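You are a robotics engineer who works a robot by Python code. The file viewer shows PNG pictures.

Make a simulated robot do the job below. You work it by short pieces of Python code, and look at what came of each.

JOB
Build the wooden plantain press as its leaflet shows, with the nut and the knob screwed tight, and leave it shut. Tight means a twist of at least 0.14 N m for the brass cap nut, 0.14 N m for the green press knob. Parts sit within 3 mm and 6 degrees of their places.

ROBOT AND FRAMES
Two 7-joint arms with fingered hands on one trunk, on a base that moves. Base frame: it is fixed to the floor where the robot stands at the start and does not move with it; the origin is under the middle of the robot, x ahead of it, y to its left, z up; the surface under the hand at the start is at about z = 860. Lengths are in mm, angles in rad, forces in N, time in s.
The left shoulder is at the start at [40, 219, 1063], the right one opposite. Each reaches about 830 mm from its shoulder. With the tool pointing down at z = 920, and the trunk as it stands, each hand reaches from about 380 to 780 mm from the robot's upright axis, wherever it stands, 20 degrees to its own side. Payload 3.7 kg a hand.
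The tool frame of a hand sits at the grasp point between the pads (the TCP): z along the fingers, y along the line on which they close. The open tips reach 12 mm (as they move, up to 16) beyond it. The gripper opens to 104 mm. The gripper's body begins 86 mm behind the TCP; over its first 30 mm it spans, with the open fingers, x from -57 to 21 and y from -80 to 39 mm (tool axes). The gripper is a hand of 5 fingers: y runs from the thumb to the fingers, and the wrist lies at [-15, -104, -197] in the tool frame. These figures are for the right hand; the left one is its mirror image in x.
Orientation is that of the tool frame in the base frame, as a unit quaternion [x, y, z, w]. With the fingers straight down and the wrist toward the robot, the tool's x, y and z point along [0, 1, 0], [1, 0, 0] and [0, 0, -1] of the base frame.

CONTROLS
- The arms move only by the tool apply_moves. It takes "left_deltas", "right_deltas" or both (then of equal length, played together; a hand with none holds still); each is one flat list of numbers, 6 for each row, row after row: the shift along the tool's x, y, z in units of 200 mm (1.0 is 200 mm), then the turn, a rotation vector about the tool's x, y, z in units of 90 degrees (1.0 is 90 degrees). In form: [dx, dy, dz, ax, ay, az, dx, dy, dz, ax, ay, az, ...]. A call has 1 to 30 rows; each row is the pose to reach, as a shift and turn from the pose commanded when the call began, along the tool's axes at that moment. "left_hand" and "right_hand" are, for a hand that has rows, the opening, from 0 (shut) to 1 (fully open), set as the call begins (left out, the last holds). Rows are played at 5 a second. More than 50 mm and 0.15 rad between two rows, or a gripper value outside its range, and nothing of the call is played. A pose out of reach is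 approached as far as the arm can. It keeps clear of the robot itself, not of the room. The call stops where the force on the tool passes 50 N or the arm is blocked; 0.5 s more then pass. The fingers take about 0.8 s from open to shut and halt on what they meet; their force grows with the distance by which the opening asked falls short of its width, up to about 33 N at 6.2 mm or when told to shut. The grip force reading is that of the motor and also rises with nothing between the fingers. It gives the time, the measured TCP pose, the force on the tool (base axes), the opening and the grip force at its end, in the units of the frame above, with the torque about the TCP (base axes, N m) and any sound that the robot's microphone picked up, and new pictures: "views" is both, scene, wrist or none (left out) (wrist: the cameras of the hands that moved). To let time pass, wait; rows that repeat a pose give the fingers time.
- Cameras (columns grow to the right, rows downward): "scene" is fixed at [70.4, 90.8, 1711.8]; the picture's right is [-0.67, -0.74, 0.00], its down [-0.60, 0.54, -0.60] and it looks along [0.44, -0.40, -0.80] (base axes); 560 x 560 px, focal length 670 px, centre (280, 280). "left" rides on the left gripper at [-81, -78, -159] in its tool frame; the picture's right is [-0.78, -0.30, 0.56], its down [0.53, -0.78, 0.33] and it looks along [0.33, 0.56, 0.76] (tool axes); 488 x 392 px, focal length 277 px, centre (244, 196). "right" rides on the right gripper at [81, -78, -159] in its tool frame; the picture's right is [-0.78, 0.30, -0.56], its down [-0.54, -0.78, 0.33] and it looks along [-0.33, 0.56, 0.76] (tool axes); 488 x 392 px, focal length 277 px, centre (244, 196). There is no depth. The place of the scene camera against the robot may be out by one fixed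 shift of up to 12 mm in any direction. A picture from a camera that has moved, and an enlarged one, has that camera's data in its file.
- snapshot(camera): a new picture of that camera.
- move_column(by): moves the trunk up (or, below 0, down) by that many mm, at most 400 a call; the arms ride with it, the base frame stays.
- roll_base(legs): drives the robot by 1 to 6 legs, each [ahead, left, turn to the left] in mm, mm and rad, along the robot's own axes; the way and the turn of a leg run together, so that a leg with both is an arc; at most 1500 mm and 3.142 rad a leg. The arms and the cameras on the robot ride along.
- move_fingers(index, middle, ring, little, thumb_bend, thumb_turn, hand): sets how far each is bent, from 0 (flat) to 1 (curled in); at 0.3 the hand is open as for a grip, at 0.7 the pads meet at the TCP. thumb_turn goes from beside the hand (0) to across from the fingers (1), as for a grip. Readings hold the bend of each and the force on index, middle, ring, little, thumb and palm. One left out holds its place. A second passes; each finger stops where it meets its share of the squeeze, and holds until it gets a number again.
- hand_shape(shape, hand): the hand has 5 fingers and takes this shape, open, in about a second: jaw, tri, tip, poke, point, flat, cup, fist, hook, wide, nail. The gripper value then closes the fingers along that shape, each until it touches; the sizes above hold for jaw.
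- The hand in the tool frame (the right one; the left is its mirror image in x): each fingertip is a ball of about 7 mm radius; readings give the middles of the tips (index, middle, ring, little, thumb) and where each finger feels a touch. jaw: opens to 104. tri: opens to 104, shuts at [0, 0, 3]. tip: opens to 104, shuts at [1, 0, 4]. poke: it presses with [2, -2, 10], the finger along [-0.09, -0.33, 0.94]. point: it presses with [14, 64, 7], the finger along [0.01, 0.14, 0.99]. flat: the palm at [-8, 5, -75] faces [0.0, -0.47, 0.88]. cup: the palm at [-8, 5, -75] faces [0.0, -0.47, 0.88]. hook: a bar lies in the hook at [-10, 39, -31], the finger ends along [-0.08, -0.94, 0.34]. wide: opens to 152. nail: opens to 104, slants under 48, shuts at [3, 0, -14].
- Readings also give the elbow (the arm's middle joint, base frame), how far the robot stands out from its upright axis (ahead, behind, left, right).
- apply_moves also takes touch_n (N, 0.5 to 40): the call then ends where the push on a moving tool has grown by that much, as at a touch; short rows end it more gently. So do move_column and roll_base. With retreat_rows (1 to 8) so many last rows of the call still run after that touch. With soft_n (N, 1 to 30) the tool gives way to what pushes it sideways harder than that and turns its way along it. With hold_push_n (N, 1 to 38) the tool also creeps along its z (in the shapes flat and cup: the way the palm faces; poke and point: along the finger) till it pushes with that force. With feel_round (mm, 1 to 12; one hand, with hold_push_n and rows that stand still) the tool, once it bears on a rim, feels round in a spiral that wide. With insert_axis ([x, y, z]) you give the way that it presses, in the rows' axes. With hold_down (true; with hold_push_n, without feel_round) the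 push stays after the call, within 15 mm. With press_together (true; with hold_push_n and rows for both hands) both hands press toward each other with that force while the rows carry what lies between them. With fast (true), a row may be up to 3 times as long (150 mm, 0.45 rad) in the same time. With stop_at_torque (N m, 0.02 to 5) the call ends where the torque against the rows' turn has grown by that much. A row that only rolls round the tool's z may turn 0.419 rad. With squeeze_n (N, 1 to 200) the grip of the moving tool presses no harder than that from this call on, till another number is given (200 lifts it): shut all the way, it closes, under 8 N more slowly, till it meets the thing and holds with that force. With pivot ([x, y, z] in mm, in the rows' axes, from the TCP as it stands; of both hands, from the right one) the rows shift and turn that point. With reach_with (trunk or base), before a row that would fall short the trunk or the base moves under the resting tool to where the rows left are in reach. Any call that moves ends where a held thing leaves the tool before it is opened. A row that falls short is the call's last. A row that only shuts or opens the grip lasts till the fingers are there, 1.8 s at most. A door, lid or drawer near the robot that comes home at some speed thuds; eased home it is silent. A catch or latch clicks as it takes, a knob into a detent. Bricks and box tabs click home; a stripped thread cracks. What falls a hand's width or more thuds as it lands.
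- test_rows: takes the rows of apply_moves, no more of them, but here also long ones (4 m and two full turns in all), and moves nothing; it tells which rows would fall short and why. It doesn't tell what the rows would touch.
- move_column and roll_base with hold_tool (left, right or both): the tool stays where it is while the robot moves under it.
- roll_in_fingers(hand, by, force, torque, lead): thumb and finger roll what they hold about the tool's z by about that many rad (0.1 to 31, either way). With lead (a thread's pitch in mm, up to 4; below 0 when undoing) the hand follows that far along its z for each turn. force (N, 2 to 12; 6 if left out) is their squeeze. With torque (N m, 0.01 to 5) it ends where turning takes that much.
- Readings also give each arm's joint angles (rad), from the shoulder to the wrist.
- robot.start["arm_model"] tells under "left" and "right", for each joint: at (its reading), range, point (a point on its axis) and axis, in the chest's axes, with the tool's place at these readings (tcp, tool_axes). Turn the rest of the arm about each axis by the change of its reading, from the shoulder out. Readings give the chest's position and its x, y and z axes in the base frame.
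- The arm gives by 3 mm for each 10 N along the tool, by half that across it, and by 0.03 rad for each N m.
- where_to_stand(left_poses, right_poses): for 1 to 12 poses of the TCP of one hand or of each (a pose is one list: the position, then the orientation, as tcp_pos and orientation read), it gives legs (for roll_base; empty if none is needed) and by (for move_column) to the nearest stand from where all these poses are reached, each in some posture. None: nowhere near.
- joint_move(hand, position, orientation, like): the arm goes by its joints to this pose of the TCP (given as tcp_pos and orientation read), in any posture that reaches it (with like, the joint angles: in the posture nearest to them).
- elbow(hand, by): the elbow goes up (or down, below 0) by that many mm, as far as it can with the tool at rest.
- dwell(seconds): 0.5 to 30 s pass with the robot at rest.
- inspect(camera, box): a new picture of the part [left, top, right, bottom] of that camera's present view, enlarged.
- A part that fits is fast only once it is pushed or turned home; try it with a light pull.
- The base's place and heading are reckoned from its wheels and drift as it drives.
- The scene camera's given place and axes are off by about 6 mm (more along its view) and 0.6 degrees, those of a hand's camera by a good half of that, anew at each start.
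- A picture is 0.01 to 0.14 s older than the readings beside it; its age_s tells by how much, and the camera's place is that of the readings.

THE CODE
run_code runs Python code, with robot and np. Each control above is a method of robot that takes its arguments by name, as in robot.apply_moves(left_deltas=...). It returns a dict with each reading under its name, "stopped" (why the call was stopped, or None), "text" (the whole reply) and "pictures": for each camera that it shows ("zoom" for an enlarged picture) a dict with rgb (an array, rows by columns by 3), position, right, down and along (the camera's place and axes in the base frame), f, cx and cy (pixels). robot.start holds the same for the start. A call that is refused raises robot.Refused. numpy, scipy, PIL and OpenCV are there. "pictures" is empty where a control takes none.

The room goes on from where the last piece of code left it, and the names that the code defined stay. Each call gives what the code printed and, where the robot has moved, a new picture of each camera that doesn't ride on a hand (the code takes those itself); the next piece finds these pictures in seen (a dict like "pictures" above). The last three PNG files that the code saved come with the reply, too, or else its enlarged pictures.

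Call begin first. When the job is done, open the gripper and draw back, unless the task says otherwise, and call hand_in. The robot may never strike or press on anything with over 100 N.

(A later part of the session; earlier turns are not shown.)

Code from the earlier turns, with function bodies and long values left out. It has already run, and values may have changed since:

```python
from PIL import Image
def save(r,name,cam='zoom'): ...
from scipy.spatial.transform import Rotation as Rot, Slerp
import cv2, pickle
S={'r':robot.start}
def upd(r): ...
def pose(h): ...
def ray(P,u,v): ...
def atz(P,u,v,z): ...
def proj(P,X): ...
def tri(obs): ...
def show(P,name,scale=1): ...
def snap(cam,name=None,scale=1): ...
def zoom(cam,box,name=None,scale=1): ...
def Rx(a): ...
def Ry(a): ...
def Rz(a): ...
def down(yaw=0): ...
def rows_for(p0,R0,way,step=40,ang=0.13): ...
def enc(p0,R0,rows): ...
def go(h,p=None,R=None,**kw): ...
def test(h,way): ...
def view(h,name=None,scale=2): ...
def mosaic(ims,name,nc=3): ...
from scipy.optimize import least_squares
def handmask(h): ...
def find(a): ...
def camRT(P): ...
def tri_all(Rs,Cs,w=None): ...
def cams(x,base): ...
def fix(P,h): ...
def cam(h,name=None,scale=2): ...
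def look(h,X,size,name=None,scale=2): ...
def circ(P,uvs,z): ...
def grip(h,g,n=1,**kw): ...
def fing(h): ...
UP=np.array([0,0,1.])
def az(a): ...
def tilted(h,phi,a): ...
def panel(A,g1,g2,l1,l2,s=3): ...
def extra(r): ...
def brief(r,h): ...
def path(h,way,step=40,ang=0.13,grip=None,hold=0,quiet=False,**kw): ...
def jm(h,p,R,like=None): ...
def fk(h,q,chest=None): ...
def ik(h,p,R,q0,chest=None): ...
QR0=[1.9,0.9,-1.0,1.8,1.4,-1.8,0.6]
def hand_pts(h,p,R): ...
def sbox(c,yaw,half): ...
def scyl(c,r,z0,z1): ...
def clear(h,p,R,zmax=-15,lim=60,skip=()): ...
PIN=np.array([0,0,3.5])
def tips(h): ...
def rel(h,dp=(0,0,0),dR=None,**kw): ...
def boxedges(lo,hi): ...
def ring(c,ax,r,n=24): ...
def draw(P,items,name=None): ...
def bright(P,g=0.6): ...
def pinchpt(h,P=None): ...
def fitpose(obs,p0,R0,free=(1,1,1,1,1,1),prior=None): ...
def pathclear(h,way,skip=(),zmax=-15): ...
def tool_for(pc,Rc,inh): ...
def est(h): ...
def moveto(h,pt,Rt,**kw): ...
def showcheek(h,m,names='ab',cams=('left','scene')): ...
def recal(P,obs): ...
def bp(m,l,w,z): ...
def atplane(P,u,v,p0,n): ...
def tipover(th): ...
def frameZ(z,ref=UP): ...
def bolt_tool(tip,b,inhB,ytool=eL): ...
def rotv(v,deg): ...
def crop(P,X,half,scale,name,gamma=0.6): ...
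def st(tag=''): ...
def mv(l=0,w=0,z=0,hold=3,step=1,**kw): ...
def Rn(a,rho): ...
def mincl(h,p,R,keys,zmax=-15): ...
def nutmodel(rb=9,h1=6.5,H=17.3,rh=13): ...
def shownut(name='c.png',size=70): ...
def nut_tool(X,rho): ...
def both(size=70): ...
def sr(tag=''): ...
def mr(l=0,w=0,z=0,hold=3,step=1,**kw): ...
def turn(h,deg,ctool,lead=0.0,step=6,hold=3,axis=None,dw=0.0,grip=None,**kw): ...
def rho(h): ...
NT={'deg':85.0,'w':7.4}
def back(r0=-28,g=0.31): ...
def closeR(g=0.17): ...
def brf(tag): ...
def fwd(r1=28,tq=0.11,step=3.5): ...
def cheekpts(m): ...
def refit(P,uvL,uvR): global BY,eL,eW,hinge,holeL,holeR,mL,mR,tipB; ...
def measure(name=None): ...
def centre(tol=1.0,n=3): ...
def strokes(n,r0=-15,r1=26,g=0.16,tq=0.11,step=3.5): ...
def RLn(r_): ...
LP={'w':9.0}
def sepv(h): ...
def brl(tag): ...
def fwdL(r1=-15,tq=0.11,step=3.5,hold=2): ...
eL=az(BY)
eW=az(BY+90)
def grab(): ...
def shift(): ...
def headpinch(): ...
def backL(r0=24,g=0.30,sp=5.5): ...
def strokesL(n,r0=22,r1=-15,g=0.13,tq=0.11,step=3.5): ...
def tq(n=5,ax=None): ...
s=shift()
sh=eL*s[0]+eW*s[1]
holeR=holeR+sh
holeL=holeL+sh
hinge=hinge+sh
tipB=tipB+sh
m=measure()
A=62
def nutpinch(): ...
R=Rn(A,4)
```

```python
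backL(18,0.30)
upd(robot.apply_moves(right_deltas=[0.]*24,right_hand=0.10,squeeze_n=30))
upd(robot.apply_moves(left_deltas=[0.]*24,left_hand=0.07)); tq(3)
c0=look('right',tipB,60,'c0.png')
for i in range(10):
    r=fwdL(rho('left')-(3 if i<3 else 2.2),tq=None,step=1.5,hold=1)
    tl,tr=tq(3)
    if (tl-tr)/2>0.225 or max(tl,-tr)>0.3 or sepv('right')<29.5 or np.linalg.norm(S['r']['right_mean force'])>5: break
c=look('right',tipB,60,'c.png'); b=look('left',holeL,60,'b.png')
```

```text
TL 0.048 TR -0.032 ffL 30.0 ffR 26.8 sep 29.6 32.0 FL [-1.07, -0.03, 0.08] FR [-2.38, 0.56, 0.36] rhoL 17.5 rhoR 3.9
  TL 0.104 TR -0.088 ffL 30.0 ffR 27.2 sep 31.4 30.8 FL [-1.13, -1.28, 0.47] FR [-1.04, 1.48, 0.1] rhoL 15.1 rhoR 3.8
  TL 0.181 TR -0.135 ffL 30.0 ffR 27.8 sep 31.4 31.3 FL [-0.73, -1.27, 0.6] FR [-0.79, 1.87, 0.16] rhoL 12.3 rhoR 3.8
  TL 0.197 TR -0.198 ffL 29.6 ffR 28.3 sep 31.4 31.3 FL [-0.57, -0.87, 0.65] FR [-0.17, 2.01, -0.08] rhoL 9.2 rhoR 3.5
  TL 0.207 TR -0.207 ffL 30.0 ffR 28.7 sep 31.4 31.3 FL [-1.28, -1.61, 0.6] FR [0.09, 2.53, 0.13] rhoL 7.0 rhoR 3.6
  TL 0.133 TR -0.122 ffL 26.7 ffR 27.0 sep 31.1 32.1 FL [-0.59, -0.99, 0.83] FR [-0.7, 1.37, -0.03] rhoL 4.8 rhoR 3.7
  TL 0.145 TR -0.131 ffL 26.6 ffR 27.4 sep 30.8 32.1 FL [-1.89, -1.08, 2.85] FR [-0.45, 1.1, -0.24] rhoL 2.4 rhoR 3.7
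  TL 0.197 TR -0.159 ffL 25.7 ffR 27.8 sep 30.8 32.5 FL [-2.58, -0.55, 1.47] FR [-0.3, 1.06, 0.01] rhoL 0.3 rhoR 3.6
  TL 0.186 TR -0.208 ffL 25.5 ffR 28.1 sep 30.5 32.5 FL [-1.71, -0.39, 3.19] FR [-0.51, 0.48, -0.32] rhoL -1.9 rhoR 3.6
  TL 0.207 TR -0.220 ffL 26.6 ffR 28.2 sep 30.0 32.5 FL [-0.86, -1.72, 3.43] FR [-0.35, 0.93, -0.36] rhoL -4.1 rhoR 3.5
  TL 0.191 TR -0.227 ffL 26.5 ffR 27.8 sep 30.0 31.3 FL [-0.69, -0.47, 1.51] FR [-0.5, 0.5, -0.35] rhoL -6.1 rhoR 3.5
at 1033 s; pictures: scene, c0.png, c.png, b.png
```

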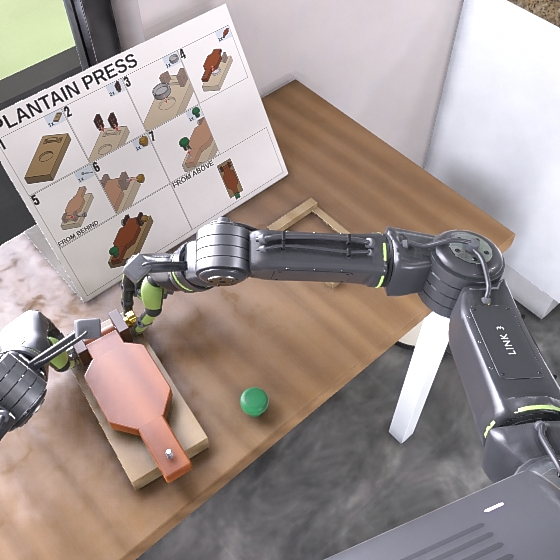

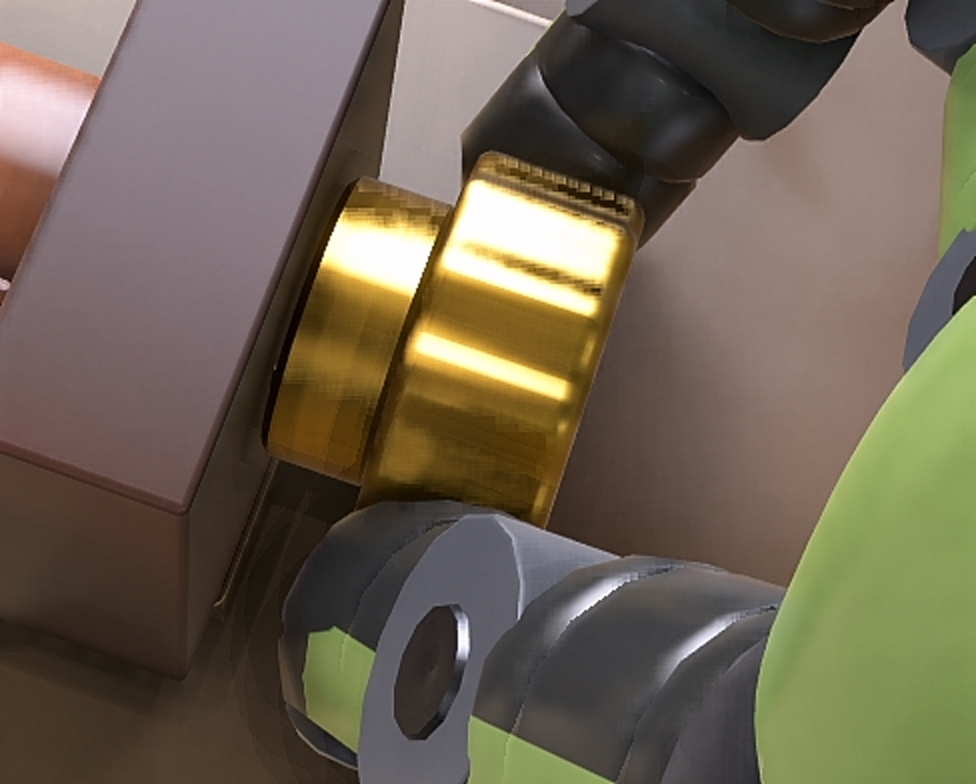

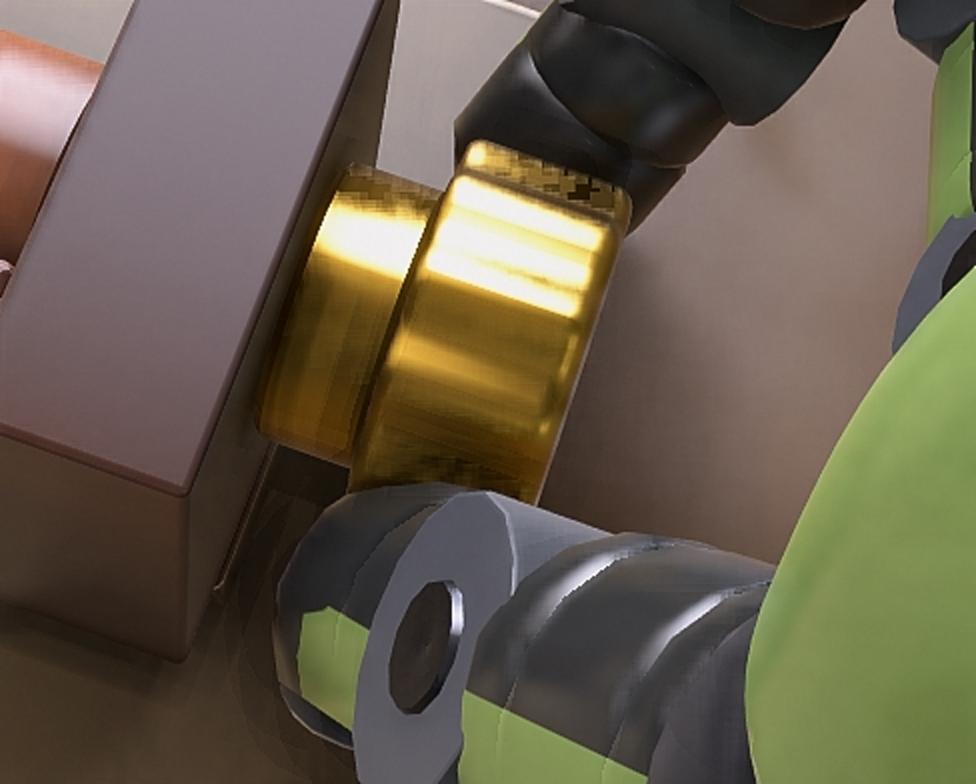

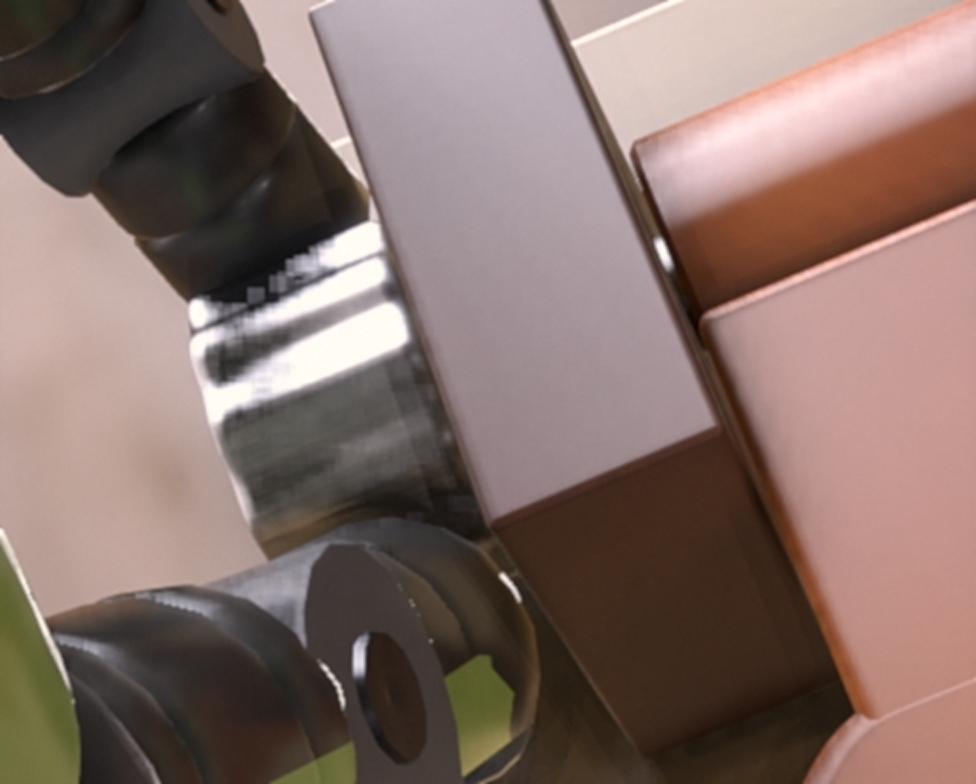

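```python
r=grip('left',0.36,4); extra(r)
r=grip('right',0.38,4,squeeze_n=200); extra(r)
r=rel('left',eW*12+UP*3,step=4); r=rel('left',eW*50+UP*50,step=20); extra(r)
r=rel('right',-eW*12+UP*3,step=4); r=rel('right',-eW*40+UP*60,step=20); extra(r)
print(shift())
a=look('scene',hinge,170,'a0.png'); Ps=look('scene',np.array([400,-80,900.]),260,'a.png')
Z=robot.inspect(camera='scene',box=[100,200,170,270])['pictures']['zoom']['rgb']
Image.fromarray(cv2.resize(Z,None,fx=1.5,fy=1.5,interpolation=cv2.INTER_CUBIC)).save('z.png')
```

```text
left tip open 39.4 ff 0.0 bend [0.55, 0.93, 0.95, 0.97, 0.54, 1.0] forces [0.1, 0.1, 0.1, 0.0, 0.0, 0.0] 
    tips [[0.1, 26.6, 4.1], [8.9, -3.9, -48.4], [25.0, -6.4, -56.0], [36.5, -7.7, -62.8], [-0.9, -26.7, 2.5]] stopped None
  right tip open 39.9 ff 0.0 bend [0.54, 0.93, 0.95, 0.96, 0.54, 1.0] forces [0.1, 0.0, 0.0, 0.0, 0.0, 0.0] 
    tips [[-0.1, 27.7, 3.8], [-8.7, -4.5, -48.4], [-24.9, -7.3, -55.9], [-35.4, -7.7, -62.1], [-0.2, -28.0, 2.8]] stopped None
left t=1037.3 pos [618.1, 17.9, 915.6] F [0.2, 0.0, 0.5] M [0.01, -0.01, -0.02] open 39.4 ff 0.1 q [1.92, 0.39, -2.12, 1.5, 1.27, -0.55, 1.37]
   err [0.8 0.6 0.3] ang [0. 0. 0.]
left t=1038.7 pos [626.3, 66.1, 966.4] F [0.0, 1.1, -0.5] M [-0.02, -0.01, -0.02] open 39.4 ff 0.0 q [1.99, 0.51, -2.07, 1.49, 1.5, -0.6, 1.08]
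   err [ 1.5 -1.3  0.8] ang [0. 0. 0.]
right t=1039.8 pos [600.5, -107.3, 913.5] F [-1.1, -0.1, -0.2] M [-0.02, 0.01, -0.02] open 39.9 ff 0.1 q [1.4, 0.7, -1.32, 1.61, 1.12, -1.04, 1.26]
   err [-2.  -0.3 -0.2] ang [0. 0. 0.]
right t=1041.0 pos [595.4, -146.9, 974.0] F [-0.7, 0.6, -0.4] M [0.02, 0.01, -0.02] open 39.9 ff 0.0 q [1.48, 0.79, -1.24, 1.62, 1.25, -1.14, 1.16]
   err [0.3 0.  0.5] ang [0. 0. 0.]
[ 1.02 -0.26  0.96]
at 1041 s; pictures: scene, a0.png, a.png, z.png
```

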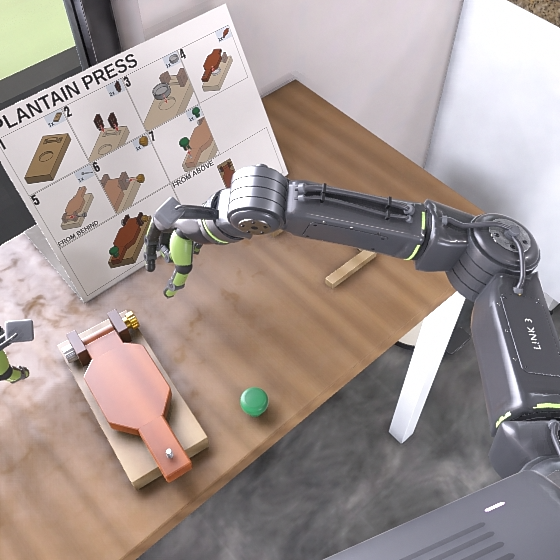

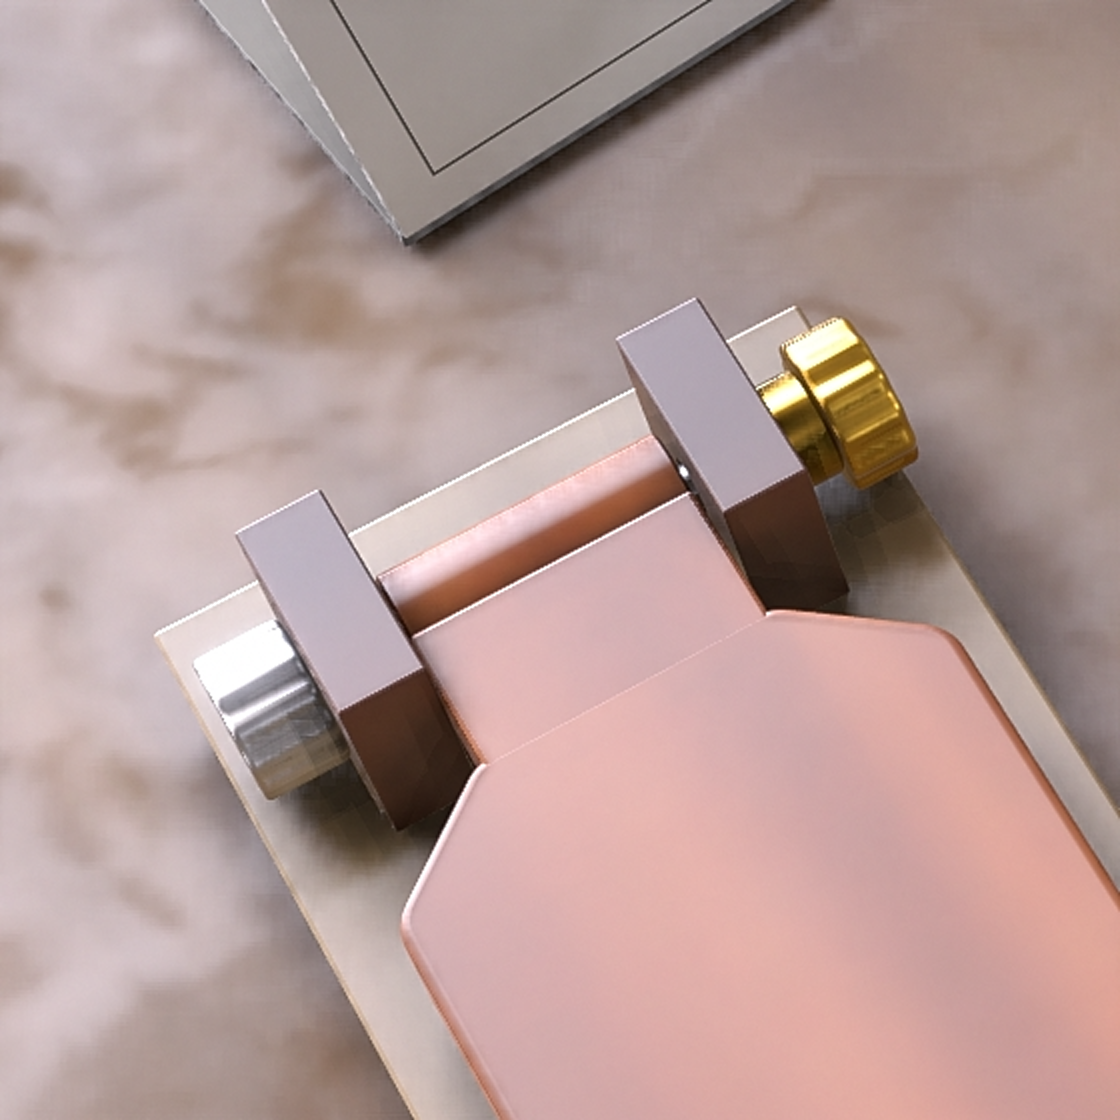

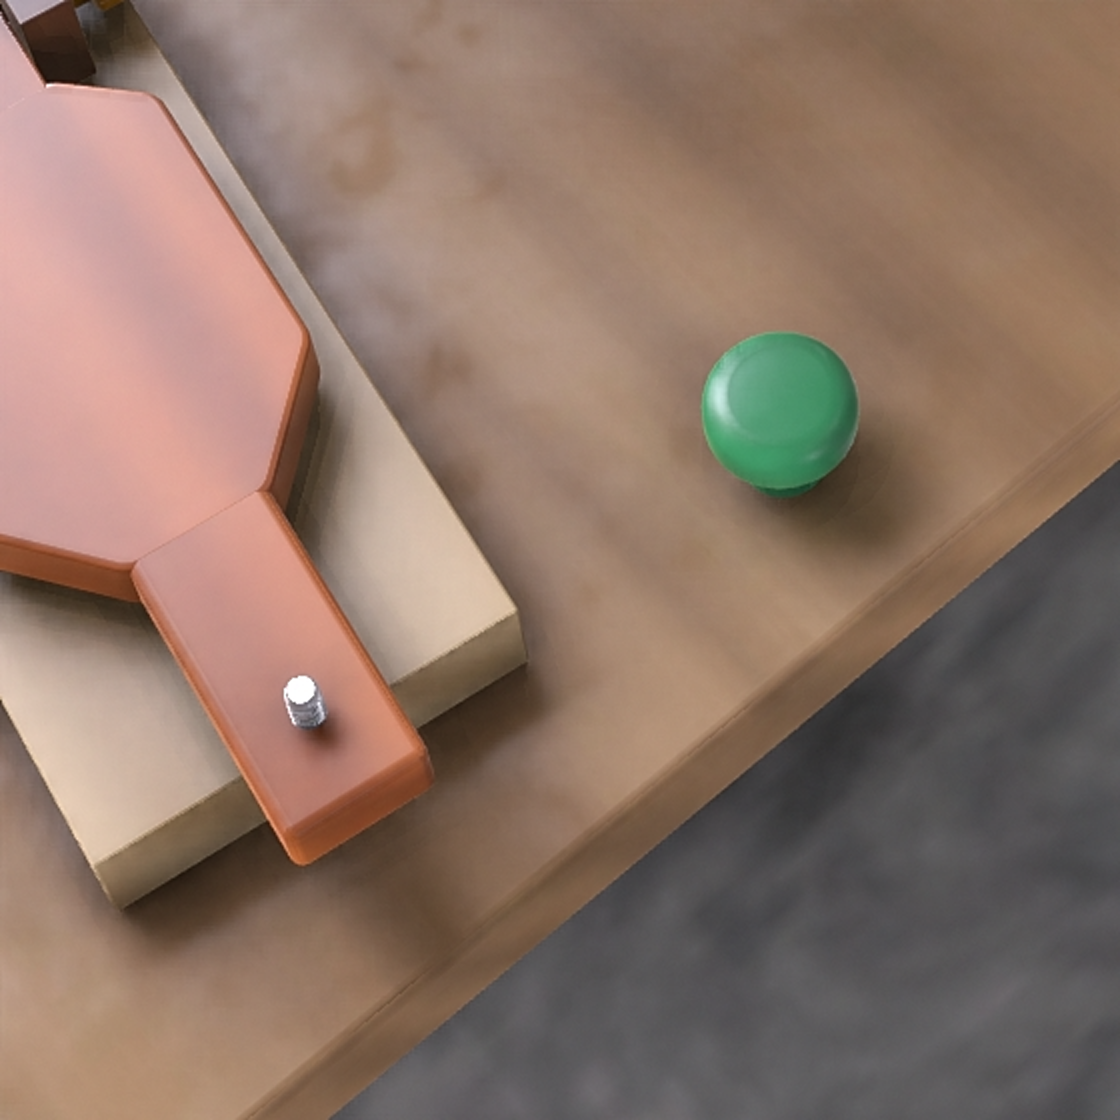

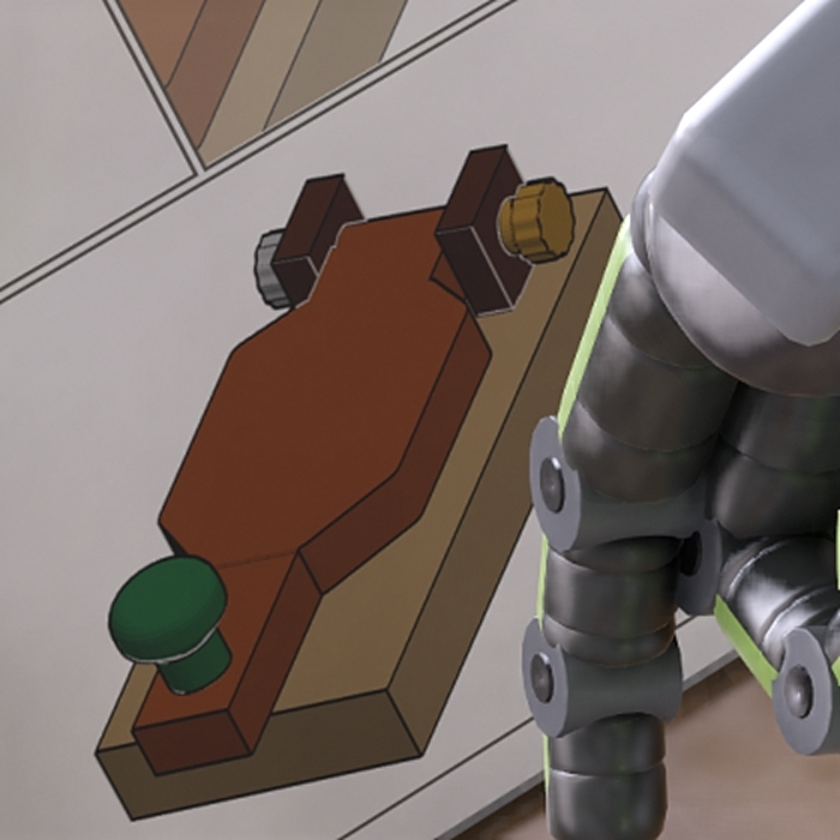

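```python
stud=atz(Ps,302,689,933); print('stud',stud)
kn=atz(Ps,780,410,892); print('knob',kn, circ(Ps,[(702,410),(780,332),(860,410),(780,489),(724,354),(836,354)],892))
for psi in (-20,0,20,40,60,90,120,150,170):
    R=down(psi); p=np.r_[stud[:2],950]
    q,e=ik('right',p,R,np.array(QR0)); print(psi,np.round(q,2),round(e,1))
test('right',[(np.array([470,-150,990.]),down(60))]+[(np.r_[stud[:2],952],down(psi)) for psi in (90,120,150,170,150,120,90,60,40,20,0,-20)])
wayK=[(np.array([520,-190,990.]),rotv(UP,50)@down(0)),(np.array([440,-170,960.]),tilted('right',25,20)),(np.array([415,-150,935.]),tilted('right',25,48))]
pathclear('right',wayK); test('right',wayK)
```

```text
stud [400.455 -12.422 933.   ]
knob [ 398.088 -145.229  892.   ] (array([ 398.239, -145.394]), np.float64(39.81909603851056), array([-1.1,  0.7, -0.7,  0.8,  0.4, -0.2]))
-20 [ 1.64  0.25 -1.43  2.07  1.13 -2.01  2.02] 0.0
0 [ 1.51  0.35 -1.3   2.16  1.   -1.91  1.62] 0.0
20 [ 1.48  0.47 -1.26  2.2   1.03 -1.67  1.26] 0.0
40 [ 1.44  0.56 -1.22  2.17  1.15 -1.44  0.86] 0.0
60 [ 1.4   0.61 -1.17  2.08  1.35 -1.3   0.4 ] 0.0
90 [ 1.31  0.54 -1.05  1.88  1.65 -1.38 -0.29] 0.0
120 [ 1.27  0.38 -0.96  1.64  1.82 -1.66 -0.83] 0.0
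150 [ 1.29  0.2  -0.94  1.41  1.88 -1.97 -1.28] 0.0
170 [ 1.46  0.17 -1.2   1.3   2.05 -2.01 -1.63] 0.0
every row is in reach
right fingertips at the last pose, as now bent (base frame): [[426.0, -23.0, 947.0], [394.0, -21.0, 999.0], [386.0, -35.0, 1007.0], [381.0, -46.0, 1013.0], [374.0, -4.0, 948.0]]
  pathclear {'knob': 36}
every row is in reach
right fingertips at the last pose, as now bent (base frame): [[407.0, -126.0, 932.0], [391.0, -167.0, 973.0], [396.0, -168.0, 991.0], [400.0, -167.0, 1004.0], [430.0, -176.0, 933.0]]
at 1041 s; pictures: scene
```

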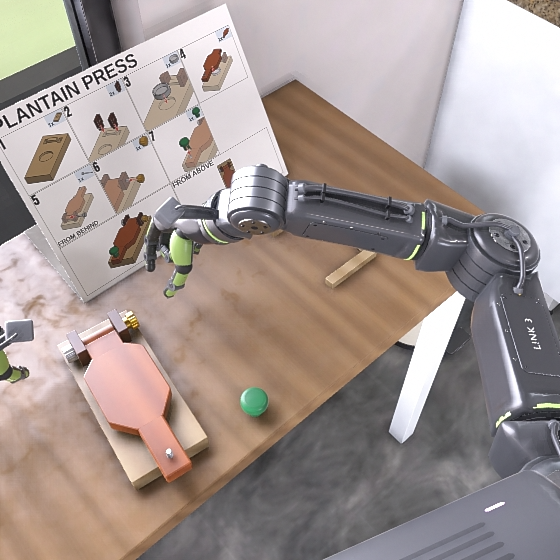

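```python
wayK[-1]=(np.array([415,-150,942.]),tilted('right',25,48))
r=path('right',wayK); extra(r)
c=look('right',np.array([398.2,-145.4,880]),90,'c.png')
c2=look('right',np.r_[stud[:2],920],110,'c2.png')
print(c['position'])
```

```text
right t=1046.1 pos [414.7, -151.1, 943.6] F [-0.3, -0.3, 0.2] M [0.05, 0.01, 0.02] open 39.9 ff 0.0 q [1.05, 1.28, -1.0, 2.23, 1.9, -0.77, -1.56]
   err [-0.3 -1.1  1.6] ang [-0.03 -0.15  0.14]
[ 297.113 -292.622  984.792]
at 1046 s; pictures: scene, c.png, c2.png
```

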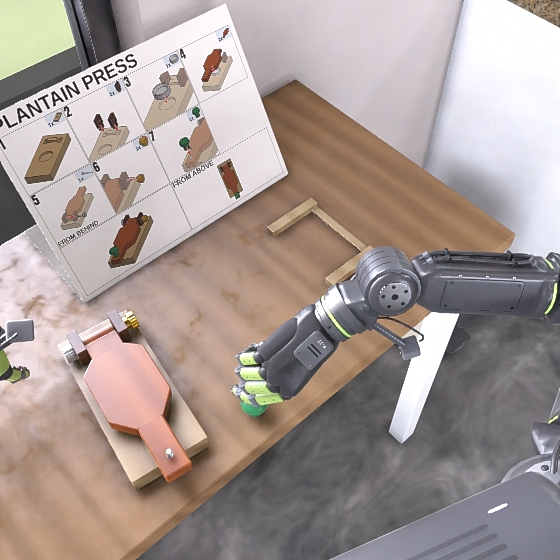

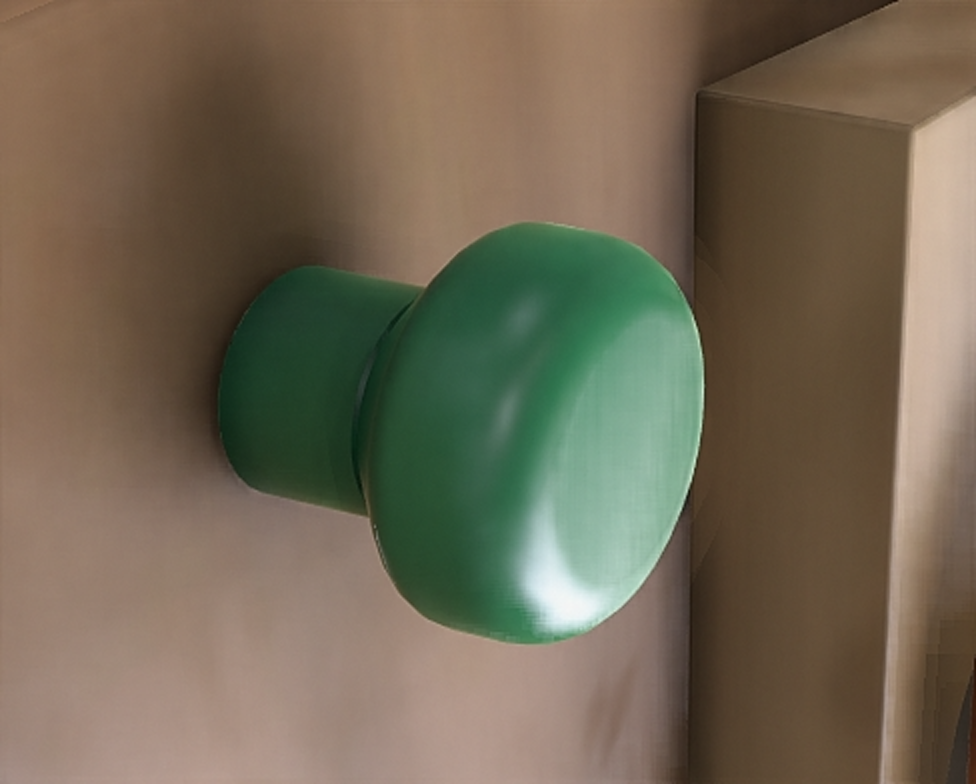

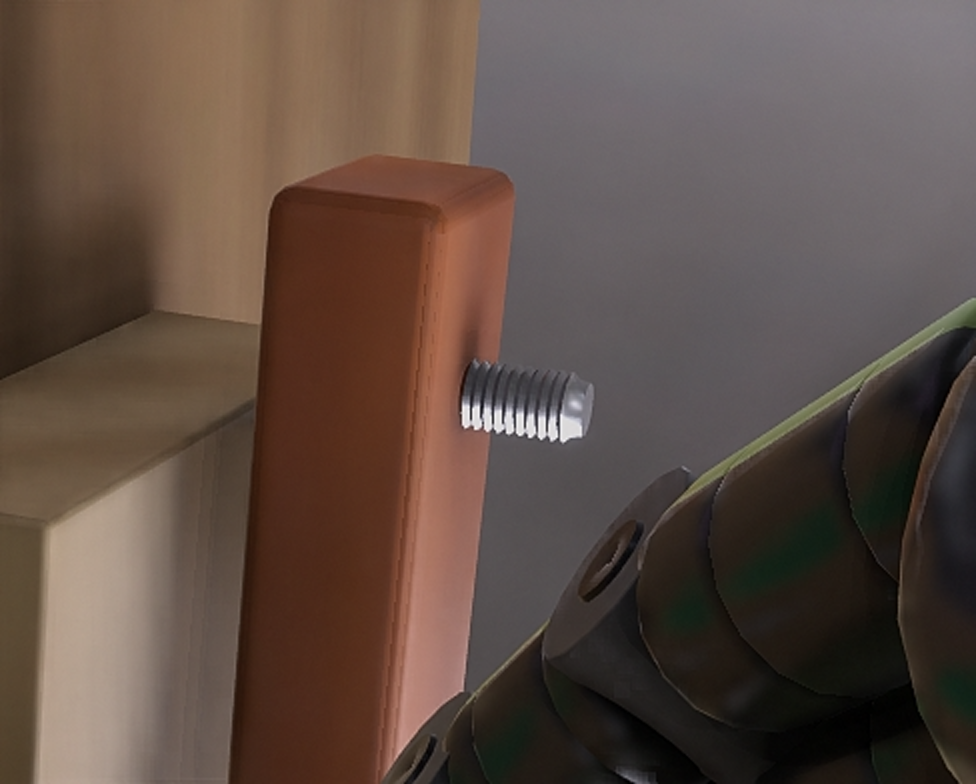

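```python
cb,db,res=circ(c,[(312,265),(275,278),(243,315),(222,370),(220,420),(232,465),(255,489)],860.3); print('stem foot',cb,db,res)
# axis from the scene view + this view
print('stud top',tri([(Ps,302,689),(c2,586,411)]), 'stud foot',tri([(Ps,310,712),(c2,470,394)]))
print('knob top',tri([(Ps,779,392),(c,622,453)]))
Z=[0,0,1.]
def knobmodel(prof): 
    E=[]
    for r_,z in prof: E+=ring([0,0,z],Z,r_,36)
    return E
KN=knobmodel([(10.7,0),(10.7,17),(18.7,25),(18.9,29),(18.3,33),(13,39)])
k0=np.r_[cb,860]
draw(c,[(KN,k0,np.eye(3))],'c.png'); draw(Ps,[(KN,k0,np.eye(3))],'a.png')
```

```text
stem foot [ 399.603 -147.561] 21.800718734701153 [-0.1  0.   0.1  0.1 -0.1 -0.   0.1]
stud top (array([401.163, -12.65 , 931.188]), [[0.1, 0.2], [0.1, 0.4]]) stud foot (array([401.219, -12.617, 917.796]), [[0.2, 0.4], [0.2, 0.9]])
knob top (array([ 400.57 , -147.254,  894.524]), [[0.4, 1.2], [0.9, 3.1]])
at 1046 s; pictures: c.png, a.png
```

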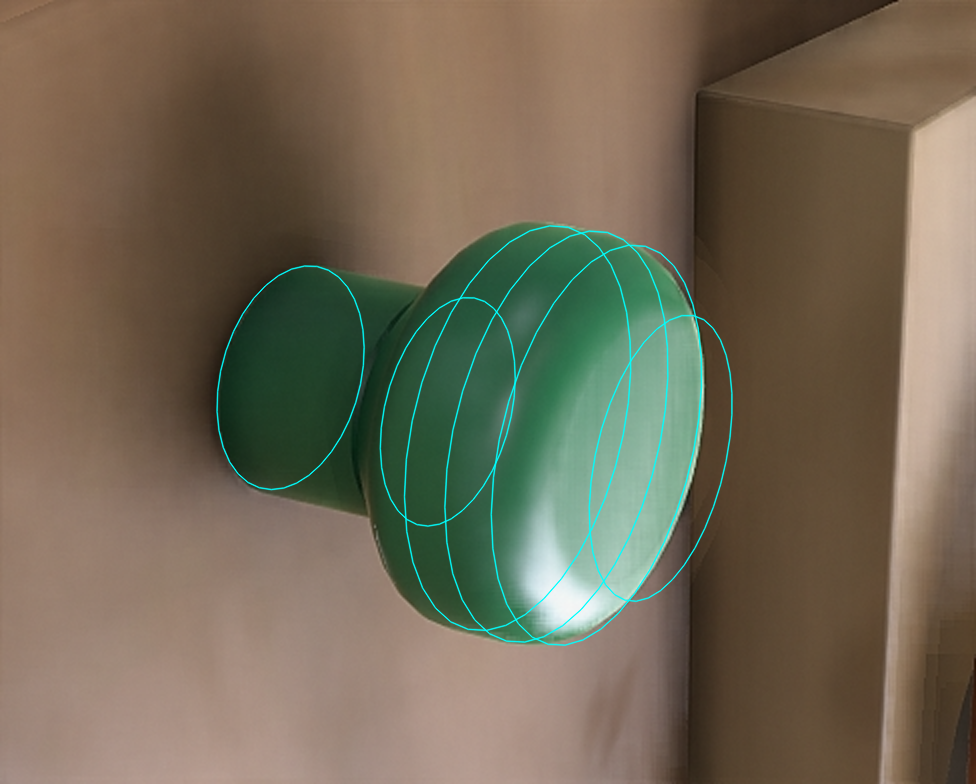

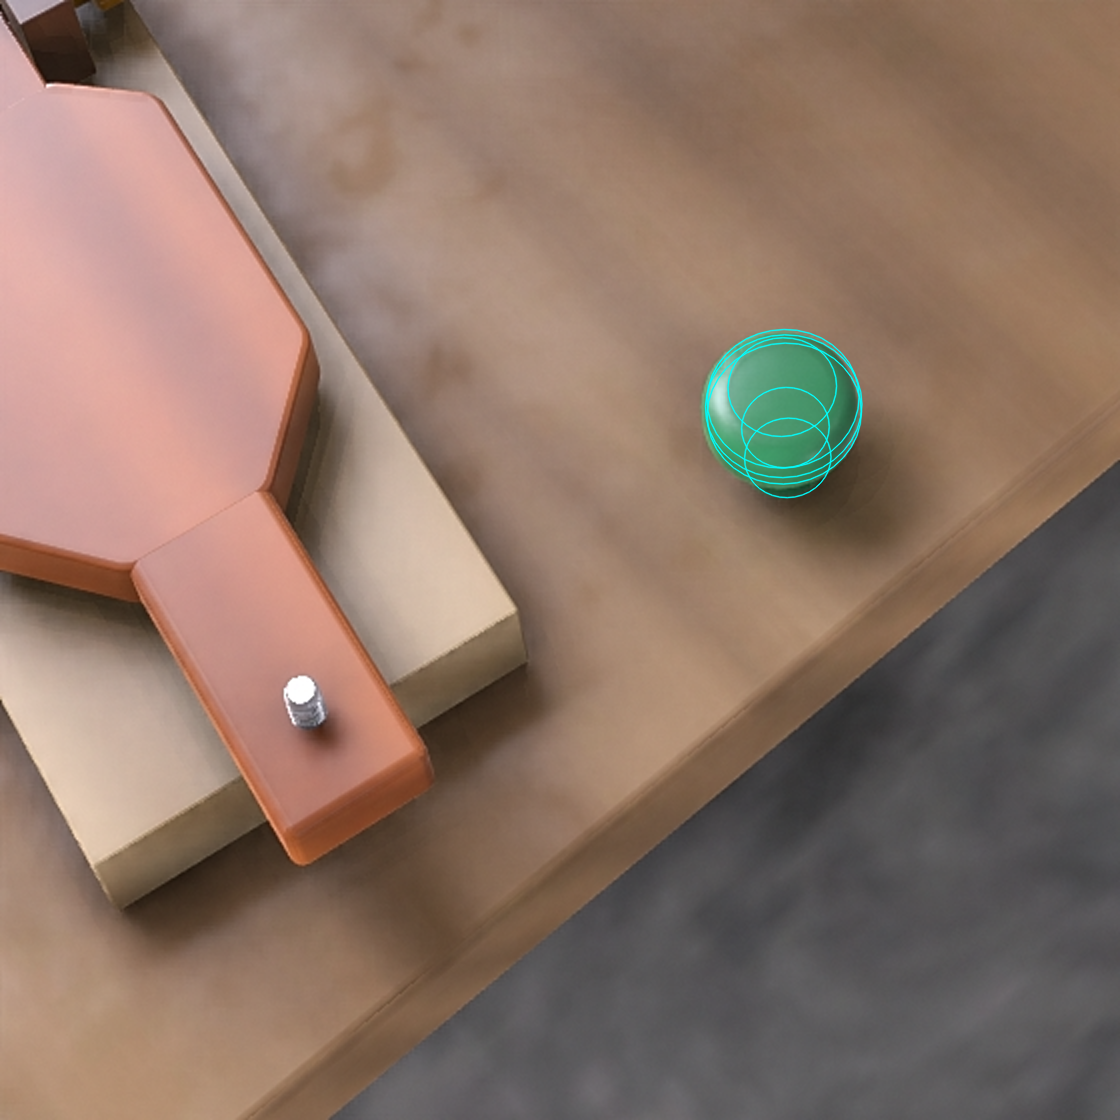

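```python
KN=knobmodel([(10.9,0),(11.2,15),(19,22),(19,29.5),(14,35.5)])
k0=np.array([399.7,-147.2,860]); stud=np.array([401.2,-12.6,931.2])
Rk=down(80); CK3=np.array([0,0.8,3.2])
pk=k0+UP*25.8-Rk@CK3
r=path('right',[(pk+UP*75,tilted('right',0,20)),(pk+UP*55,Rk)]); extra(r)
upd(robot.hand_shape(shape='tri',hand='right'))
grip('right',0.60,4)
r=moveto('right',pk+UP*25,Rk,step=10)
pe,Re=est('right'); print('centre',pe+Re@CK3)
c=look('right',k0+UP*25,110); draw(c,[(KN,k0,np.eye(3))],'c.png')
```

```text
right t=1048.4 pos [400.2, -147.2, 941.6] F [0.1, -0.5, -0.3] M [-0.08, 0.02, 0.03] open 39.9 ff 0.1 q [1.36, 1.0, -1.12, 2.01, 1.83, -1.27, -0.41]
   err [ 0.6  0.8 -2.4] ang [-0.32  0.26  0.24]
  right tri open 62.5 ff 0.1 bend [0.46, 0.46, 0.95, 0.96, 0.46, 1.0] forces [0.0, 0.0, 0.1, 0.0, 0.0, 0.0] 
    tips [[8.1, 37.7, 4.8], [-8.6, 38.4, 3.9], [-25.1, -7.3, -54.8], [-36.5, -7.5, -61.5], [0.4, -38.2, 2.6]] stopped None
right t=1052.0 pos [400.1, -148.3, 915.1] F [0.5, 0.2, -0.4] M [0.01, -0.02, 0.0] open 62.6 ff 0.0 q [1.29, 1.02, -1.14, 2.03, 1.78, -1.21, -0.43]
   err [ 0.5 -1.1  1.5] ang [ 0.16 -0.03 -0.21]
centre [ 400.625 -147.176  911.562]
at 1052 s; pictures: scene, c.png
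```

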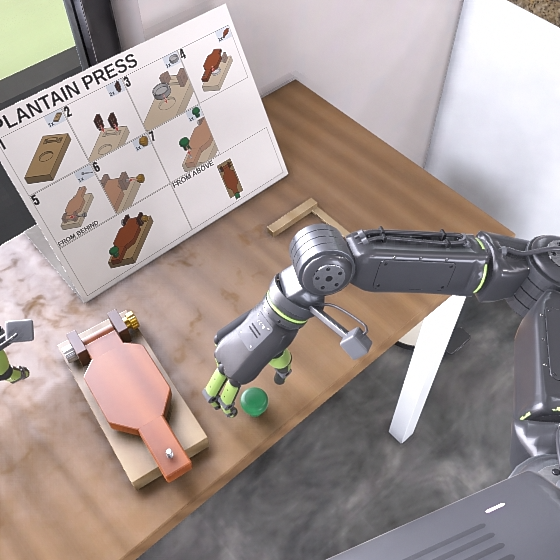

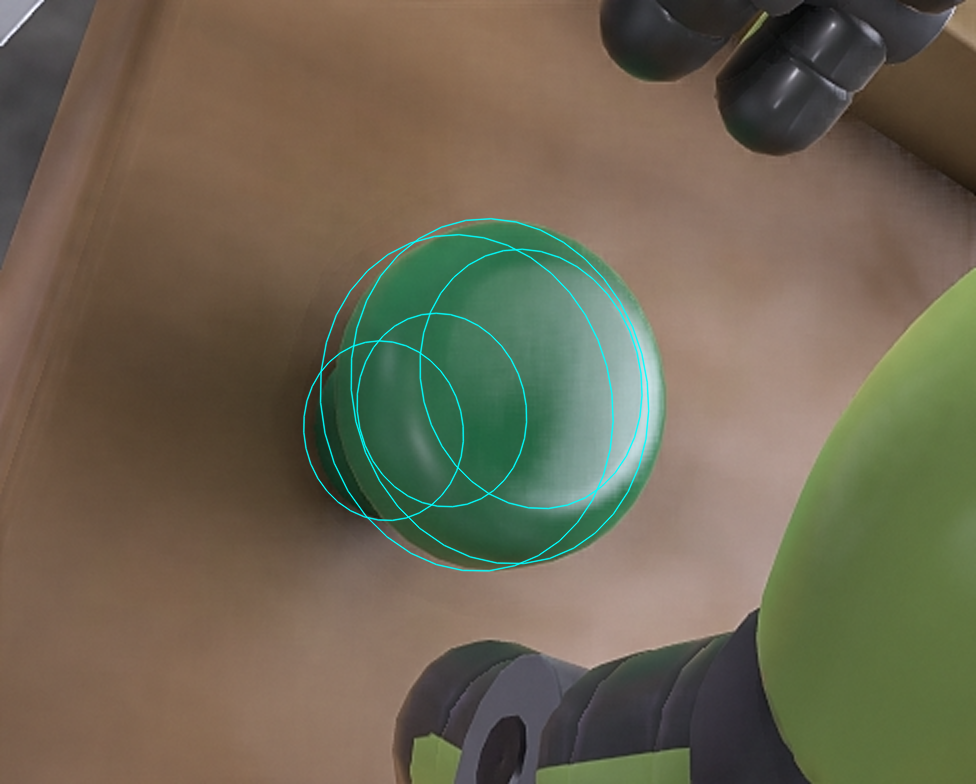

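```python
def greenfit(P,p0,R0,free=(1,1,0,0,0,0),prof=[(10.9,0),(11.2,15),(18.2,20.5),(19,22.5),(19,29),(17.5,32.5),(14,35.5)],name=None):
    "fit silhouette points of the green knob (edges not touching fingers)"
    hsv=cv2.cvtColor(P['rgb'],cv2.COLOR_RGB2HSV); m=((hsv[...,0]>58)&(hsv[...,0]<90)&(hsv[...,1]>60)&(hsv[...,2]>18)).astype(np.uint8)
    m=cv2.morphologyEx(m,cv2.MORPH_OPEN,np.ones((5,5),np.uint8)); cs,_=cv2.findContours(m,cv2.RETR_EXTERNAL,cv2.CHAIN_APPROX_NONE); cn=max(cs,key=cv2.contourArea)[:,0].astype(float)+0.5
    cn=cn[::6]; th=np.linspace(0,2*np.pi,48,endpoint=False)
    parts=[np.array([[r_*np.cos(t),r_*np.sin(t),z] for r_,z in pr for t in th]) for pr in (prof[:2],prof[1:])]
    idx=np.nonzero(free)[0]
    def mk(x):
        f=np.zeros(6);f[idx]=x; return p0+f[:3],Rot.from_rotvec(f[3:]/100).as_matrix()@R0
    sc=((p0-P['position'])@P['along'])/P['f']
    def fun(x):
        p,R=mk(x); H=[cv2.convexHull(proj(P,p+M@R.T).astype(np.float32)) for M in parts]
        return np.array([max(cv2.pointPolygonTest(h,(float(u),float(v)),True) for h in H) for u,v in cn])*sc
    s=least_squares(fun,np.full(len(idx),0.01),loss='cauchy',f_scale=0.25,diff_step=None,x_scale=1.0,jac=lambda x:np.array([(fun(x+0.1*e)-fun(x-0.1*e))/0.2 for e in np.eye(len(idx))]).T)
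    p,R=mk(s.x); print('  greenfit',p.round(2),'tilt',np.degrees(R[:2,2]).round(1),'med res %.2f'%np.median(np.abs(s.fun)))
    if name: draw(P,[(KN,p,R)],name)
    return p,R
kf,_=greenfit(c,k0,np.eye(3))
r=moveto('right',kf+UP*26.5-Rk@CK3,Rk,step=6,touch_n=4); extra(r)
for i in range(3):
    c=look('right',k0+UP*25,110); kf,_=greenfit(c,kf,np.eye(3),name='c.png'); pe,Re=c['tp2'] if 'tp2' in c else est('right')[0],est('right')[1]
    e=kf+UP*25.8-(pe+Re@CK3); print('err',e.round(2))
    if np.linalg.norm(e)<1.2: break
    rel('right',0.7*e,step=2,hold=2,quiet=True)
```

```text
greenfit [ 401.36 -146.84  860.  ] tilt [0. 0.] med res 0.57
right t=1053.4 pos [400.3, -148.2, 889.2] F [0.7, 0.1, -0.3] M [-0.03, -0.01, -0.04] open 62.6 ff 0.1 q [1.23, 1.02, -1.16, 2.03, 1.74, -1.16, -0.46]
   err [-0.5 -0.2 -0.8] ang [ 0.11 -0.1  -0.22]
  greenfit [ 400.19 -147.52  860.  ] tilt [0. 0.] med res 1.26
err [-0.82  0.55 -0.15]
at 1053 s; pictures: scene, c.png
```

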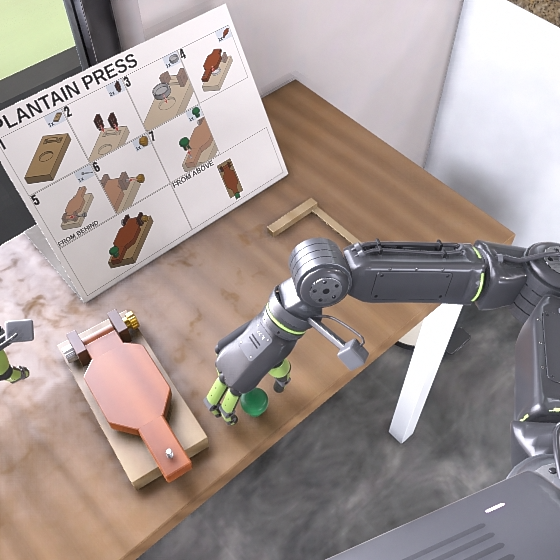

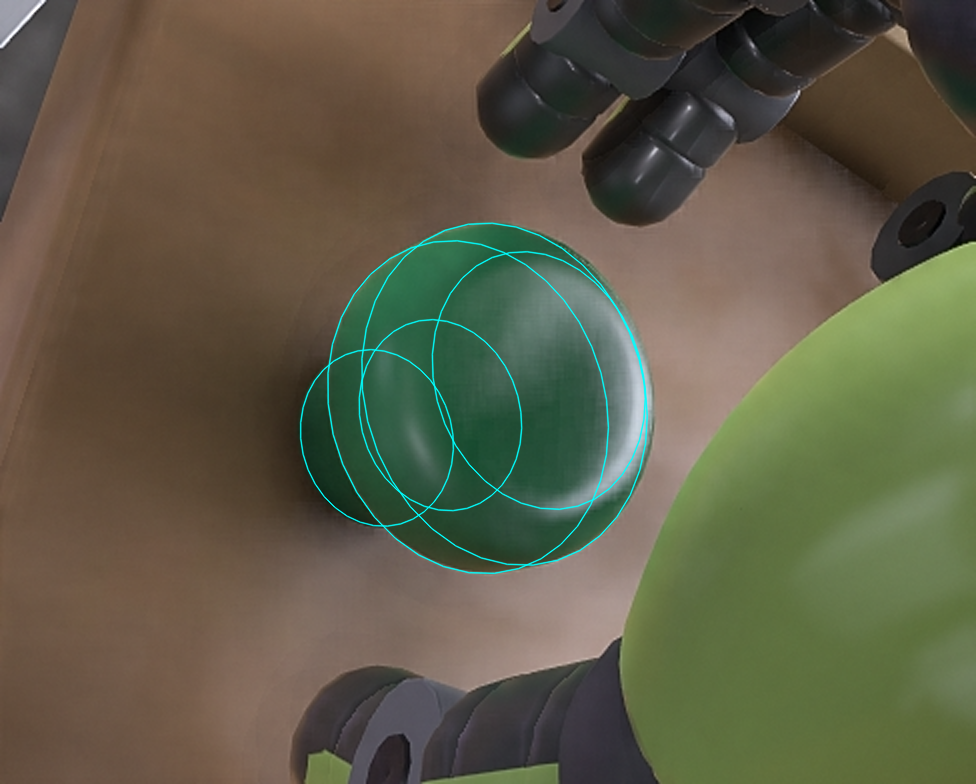

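```python
grip('right',0.42,4)
grip('right',0.25,8,squeeze_n=16)
print(S['r'].get('right_touch'),S['r']['right_mean force'])
c=look('right',k0+UP*25,110); kf,_=greenfit(c,kf,np.eye(3),name='c0.png')
pe,Re=est('right'); inhK=(Re.T@(kf-pe),Re.T.copy()); print(inhK)
ff=S['r']['right_finger forces']
if min(ff[0],ff[1],ff[4])>2:
    r=rel('right',UP*12,step=4); r=rel('right',UP*30,step=10); extra(r); fing('right')
    pe,Re=est('right'); c=look('right',pe,110); draw(c,[(KN,pe+Re@inhK[0],Re@inhK[1])],'c.png')
    a=look('scene',pe-UP*15,130); draw(a,[(KN,pe+Re@inhK[0],Re@inhK[1])],'a.png')
```

```text
right tri open 44.5 ff 0.1 bend [0.53, 0.53, 0.95, 0.96, 0.53, 1.0] forces [0.1, 0.1, 0.0, 0.0, 0.0, 0.0] 
    tips [[8.5, 29.1, 3.7], [-9.2, 28.7, 4.2], [-25.1, -7.3, -54.8], [-36.5, -8.2, -62.1], [-0.1, -30.3, 2.7]] stopped None
  right tri open 29.5 ff 16.1 bend [0.59, 0.59, 1.0, 1.0, 0.58, 1.0] forces [7.1, 6.2, 0.0, 0.1, 13.7, 0.0] 
    tips [[9.1, 21.5, 4.4], [-9.1, 21.4, 4.2], [-24.5, -5.7, -64.1], [-37.7, -5.2, -71.0], [0.7, -23.5, 2.9]] stopped None
[[7.9, 16.9, 5.0], [-7.3, 16.6, 4.9], None, None, [0.2, -17.7, 3.5]] [-0.11, 0.12, 0.63]
  greenfit [ 402.17 -146.63  860.  ] tilt [0. 0.] med res 1.07
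(array([ 0.117,  1.221, 29.419]), array([[-0.984,  0.177, -0.002],
       [ 0.177,  0.984,  0.003],
       [ 0.002,  0.002, -1.   ]]))
right t=1058.7 pos [401.5, -147.8, 900.6] F [0.1, 0.2, 0.1] M [0.01, 0.0, -0.01] open 29.5 ff 16.0 q [1.26, 1.01, -1.15, 2.03, 1.75, -1.18, -0.45]
   err [-1.2 -0.2 -0.5] ang [0. 0. 0.]
right t=1059.6 pos [401.5, -146.1, 930.6] F [-0.3, -0.7, -0.2] M [-0.02, 0.02, 0.01] open 29.5 ff 15.8 q [1.31, 1.0, -1.11, 2.02, 1.8, -1.25, -0.41]
   err [0.  1.7 0. ] ang [0. 0. 0.]
  right tri open 29.5 ff 15.8 bend [0.59, 0.59, 1.0, 1.0, 0.58, 1.0] forces [6.9, 5.8, 0.1, 0.0, 13.5, 0.0] 
    tips [[9.1, 21.5, 4.4], [-9.1, 21.4, 4.2], [-24.5, -5.7, -64.1], [-37.7, -5.2, -71.0], [0.7, -23.5, 2.9]] stopped None
at 1060 s; pictures: scene, c0.png, c.png, a.png
```

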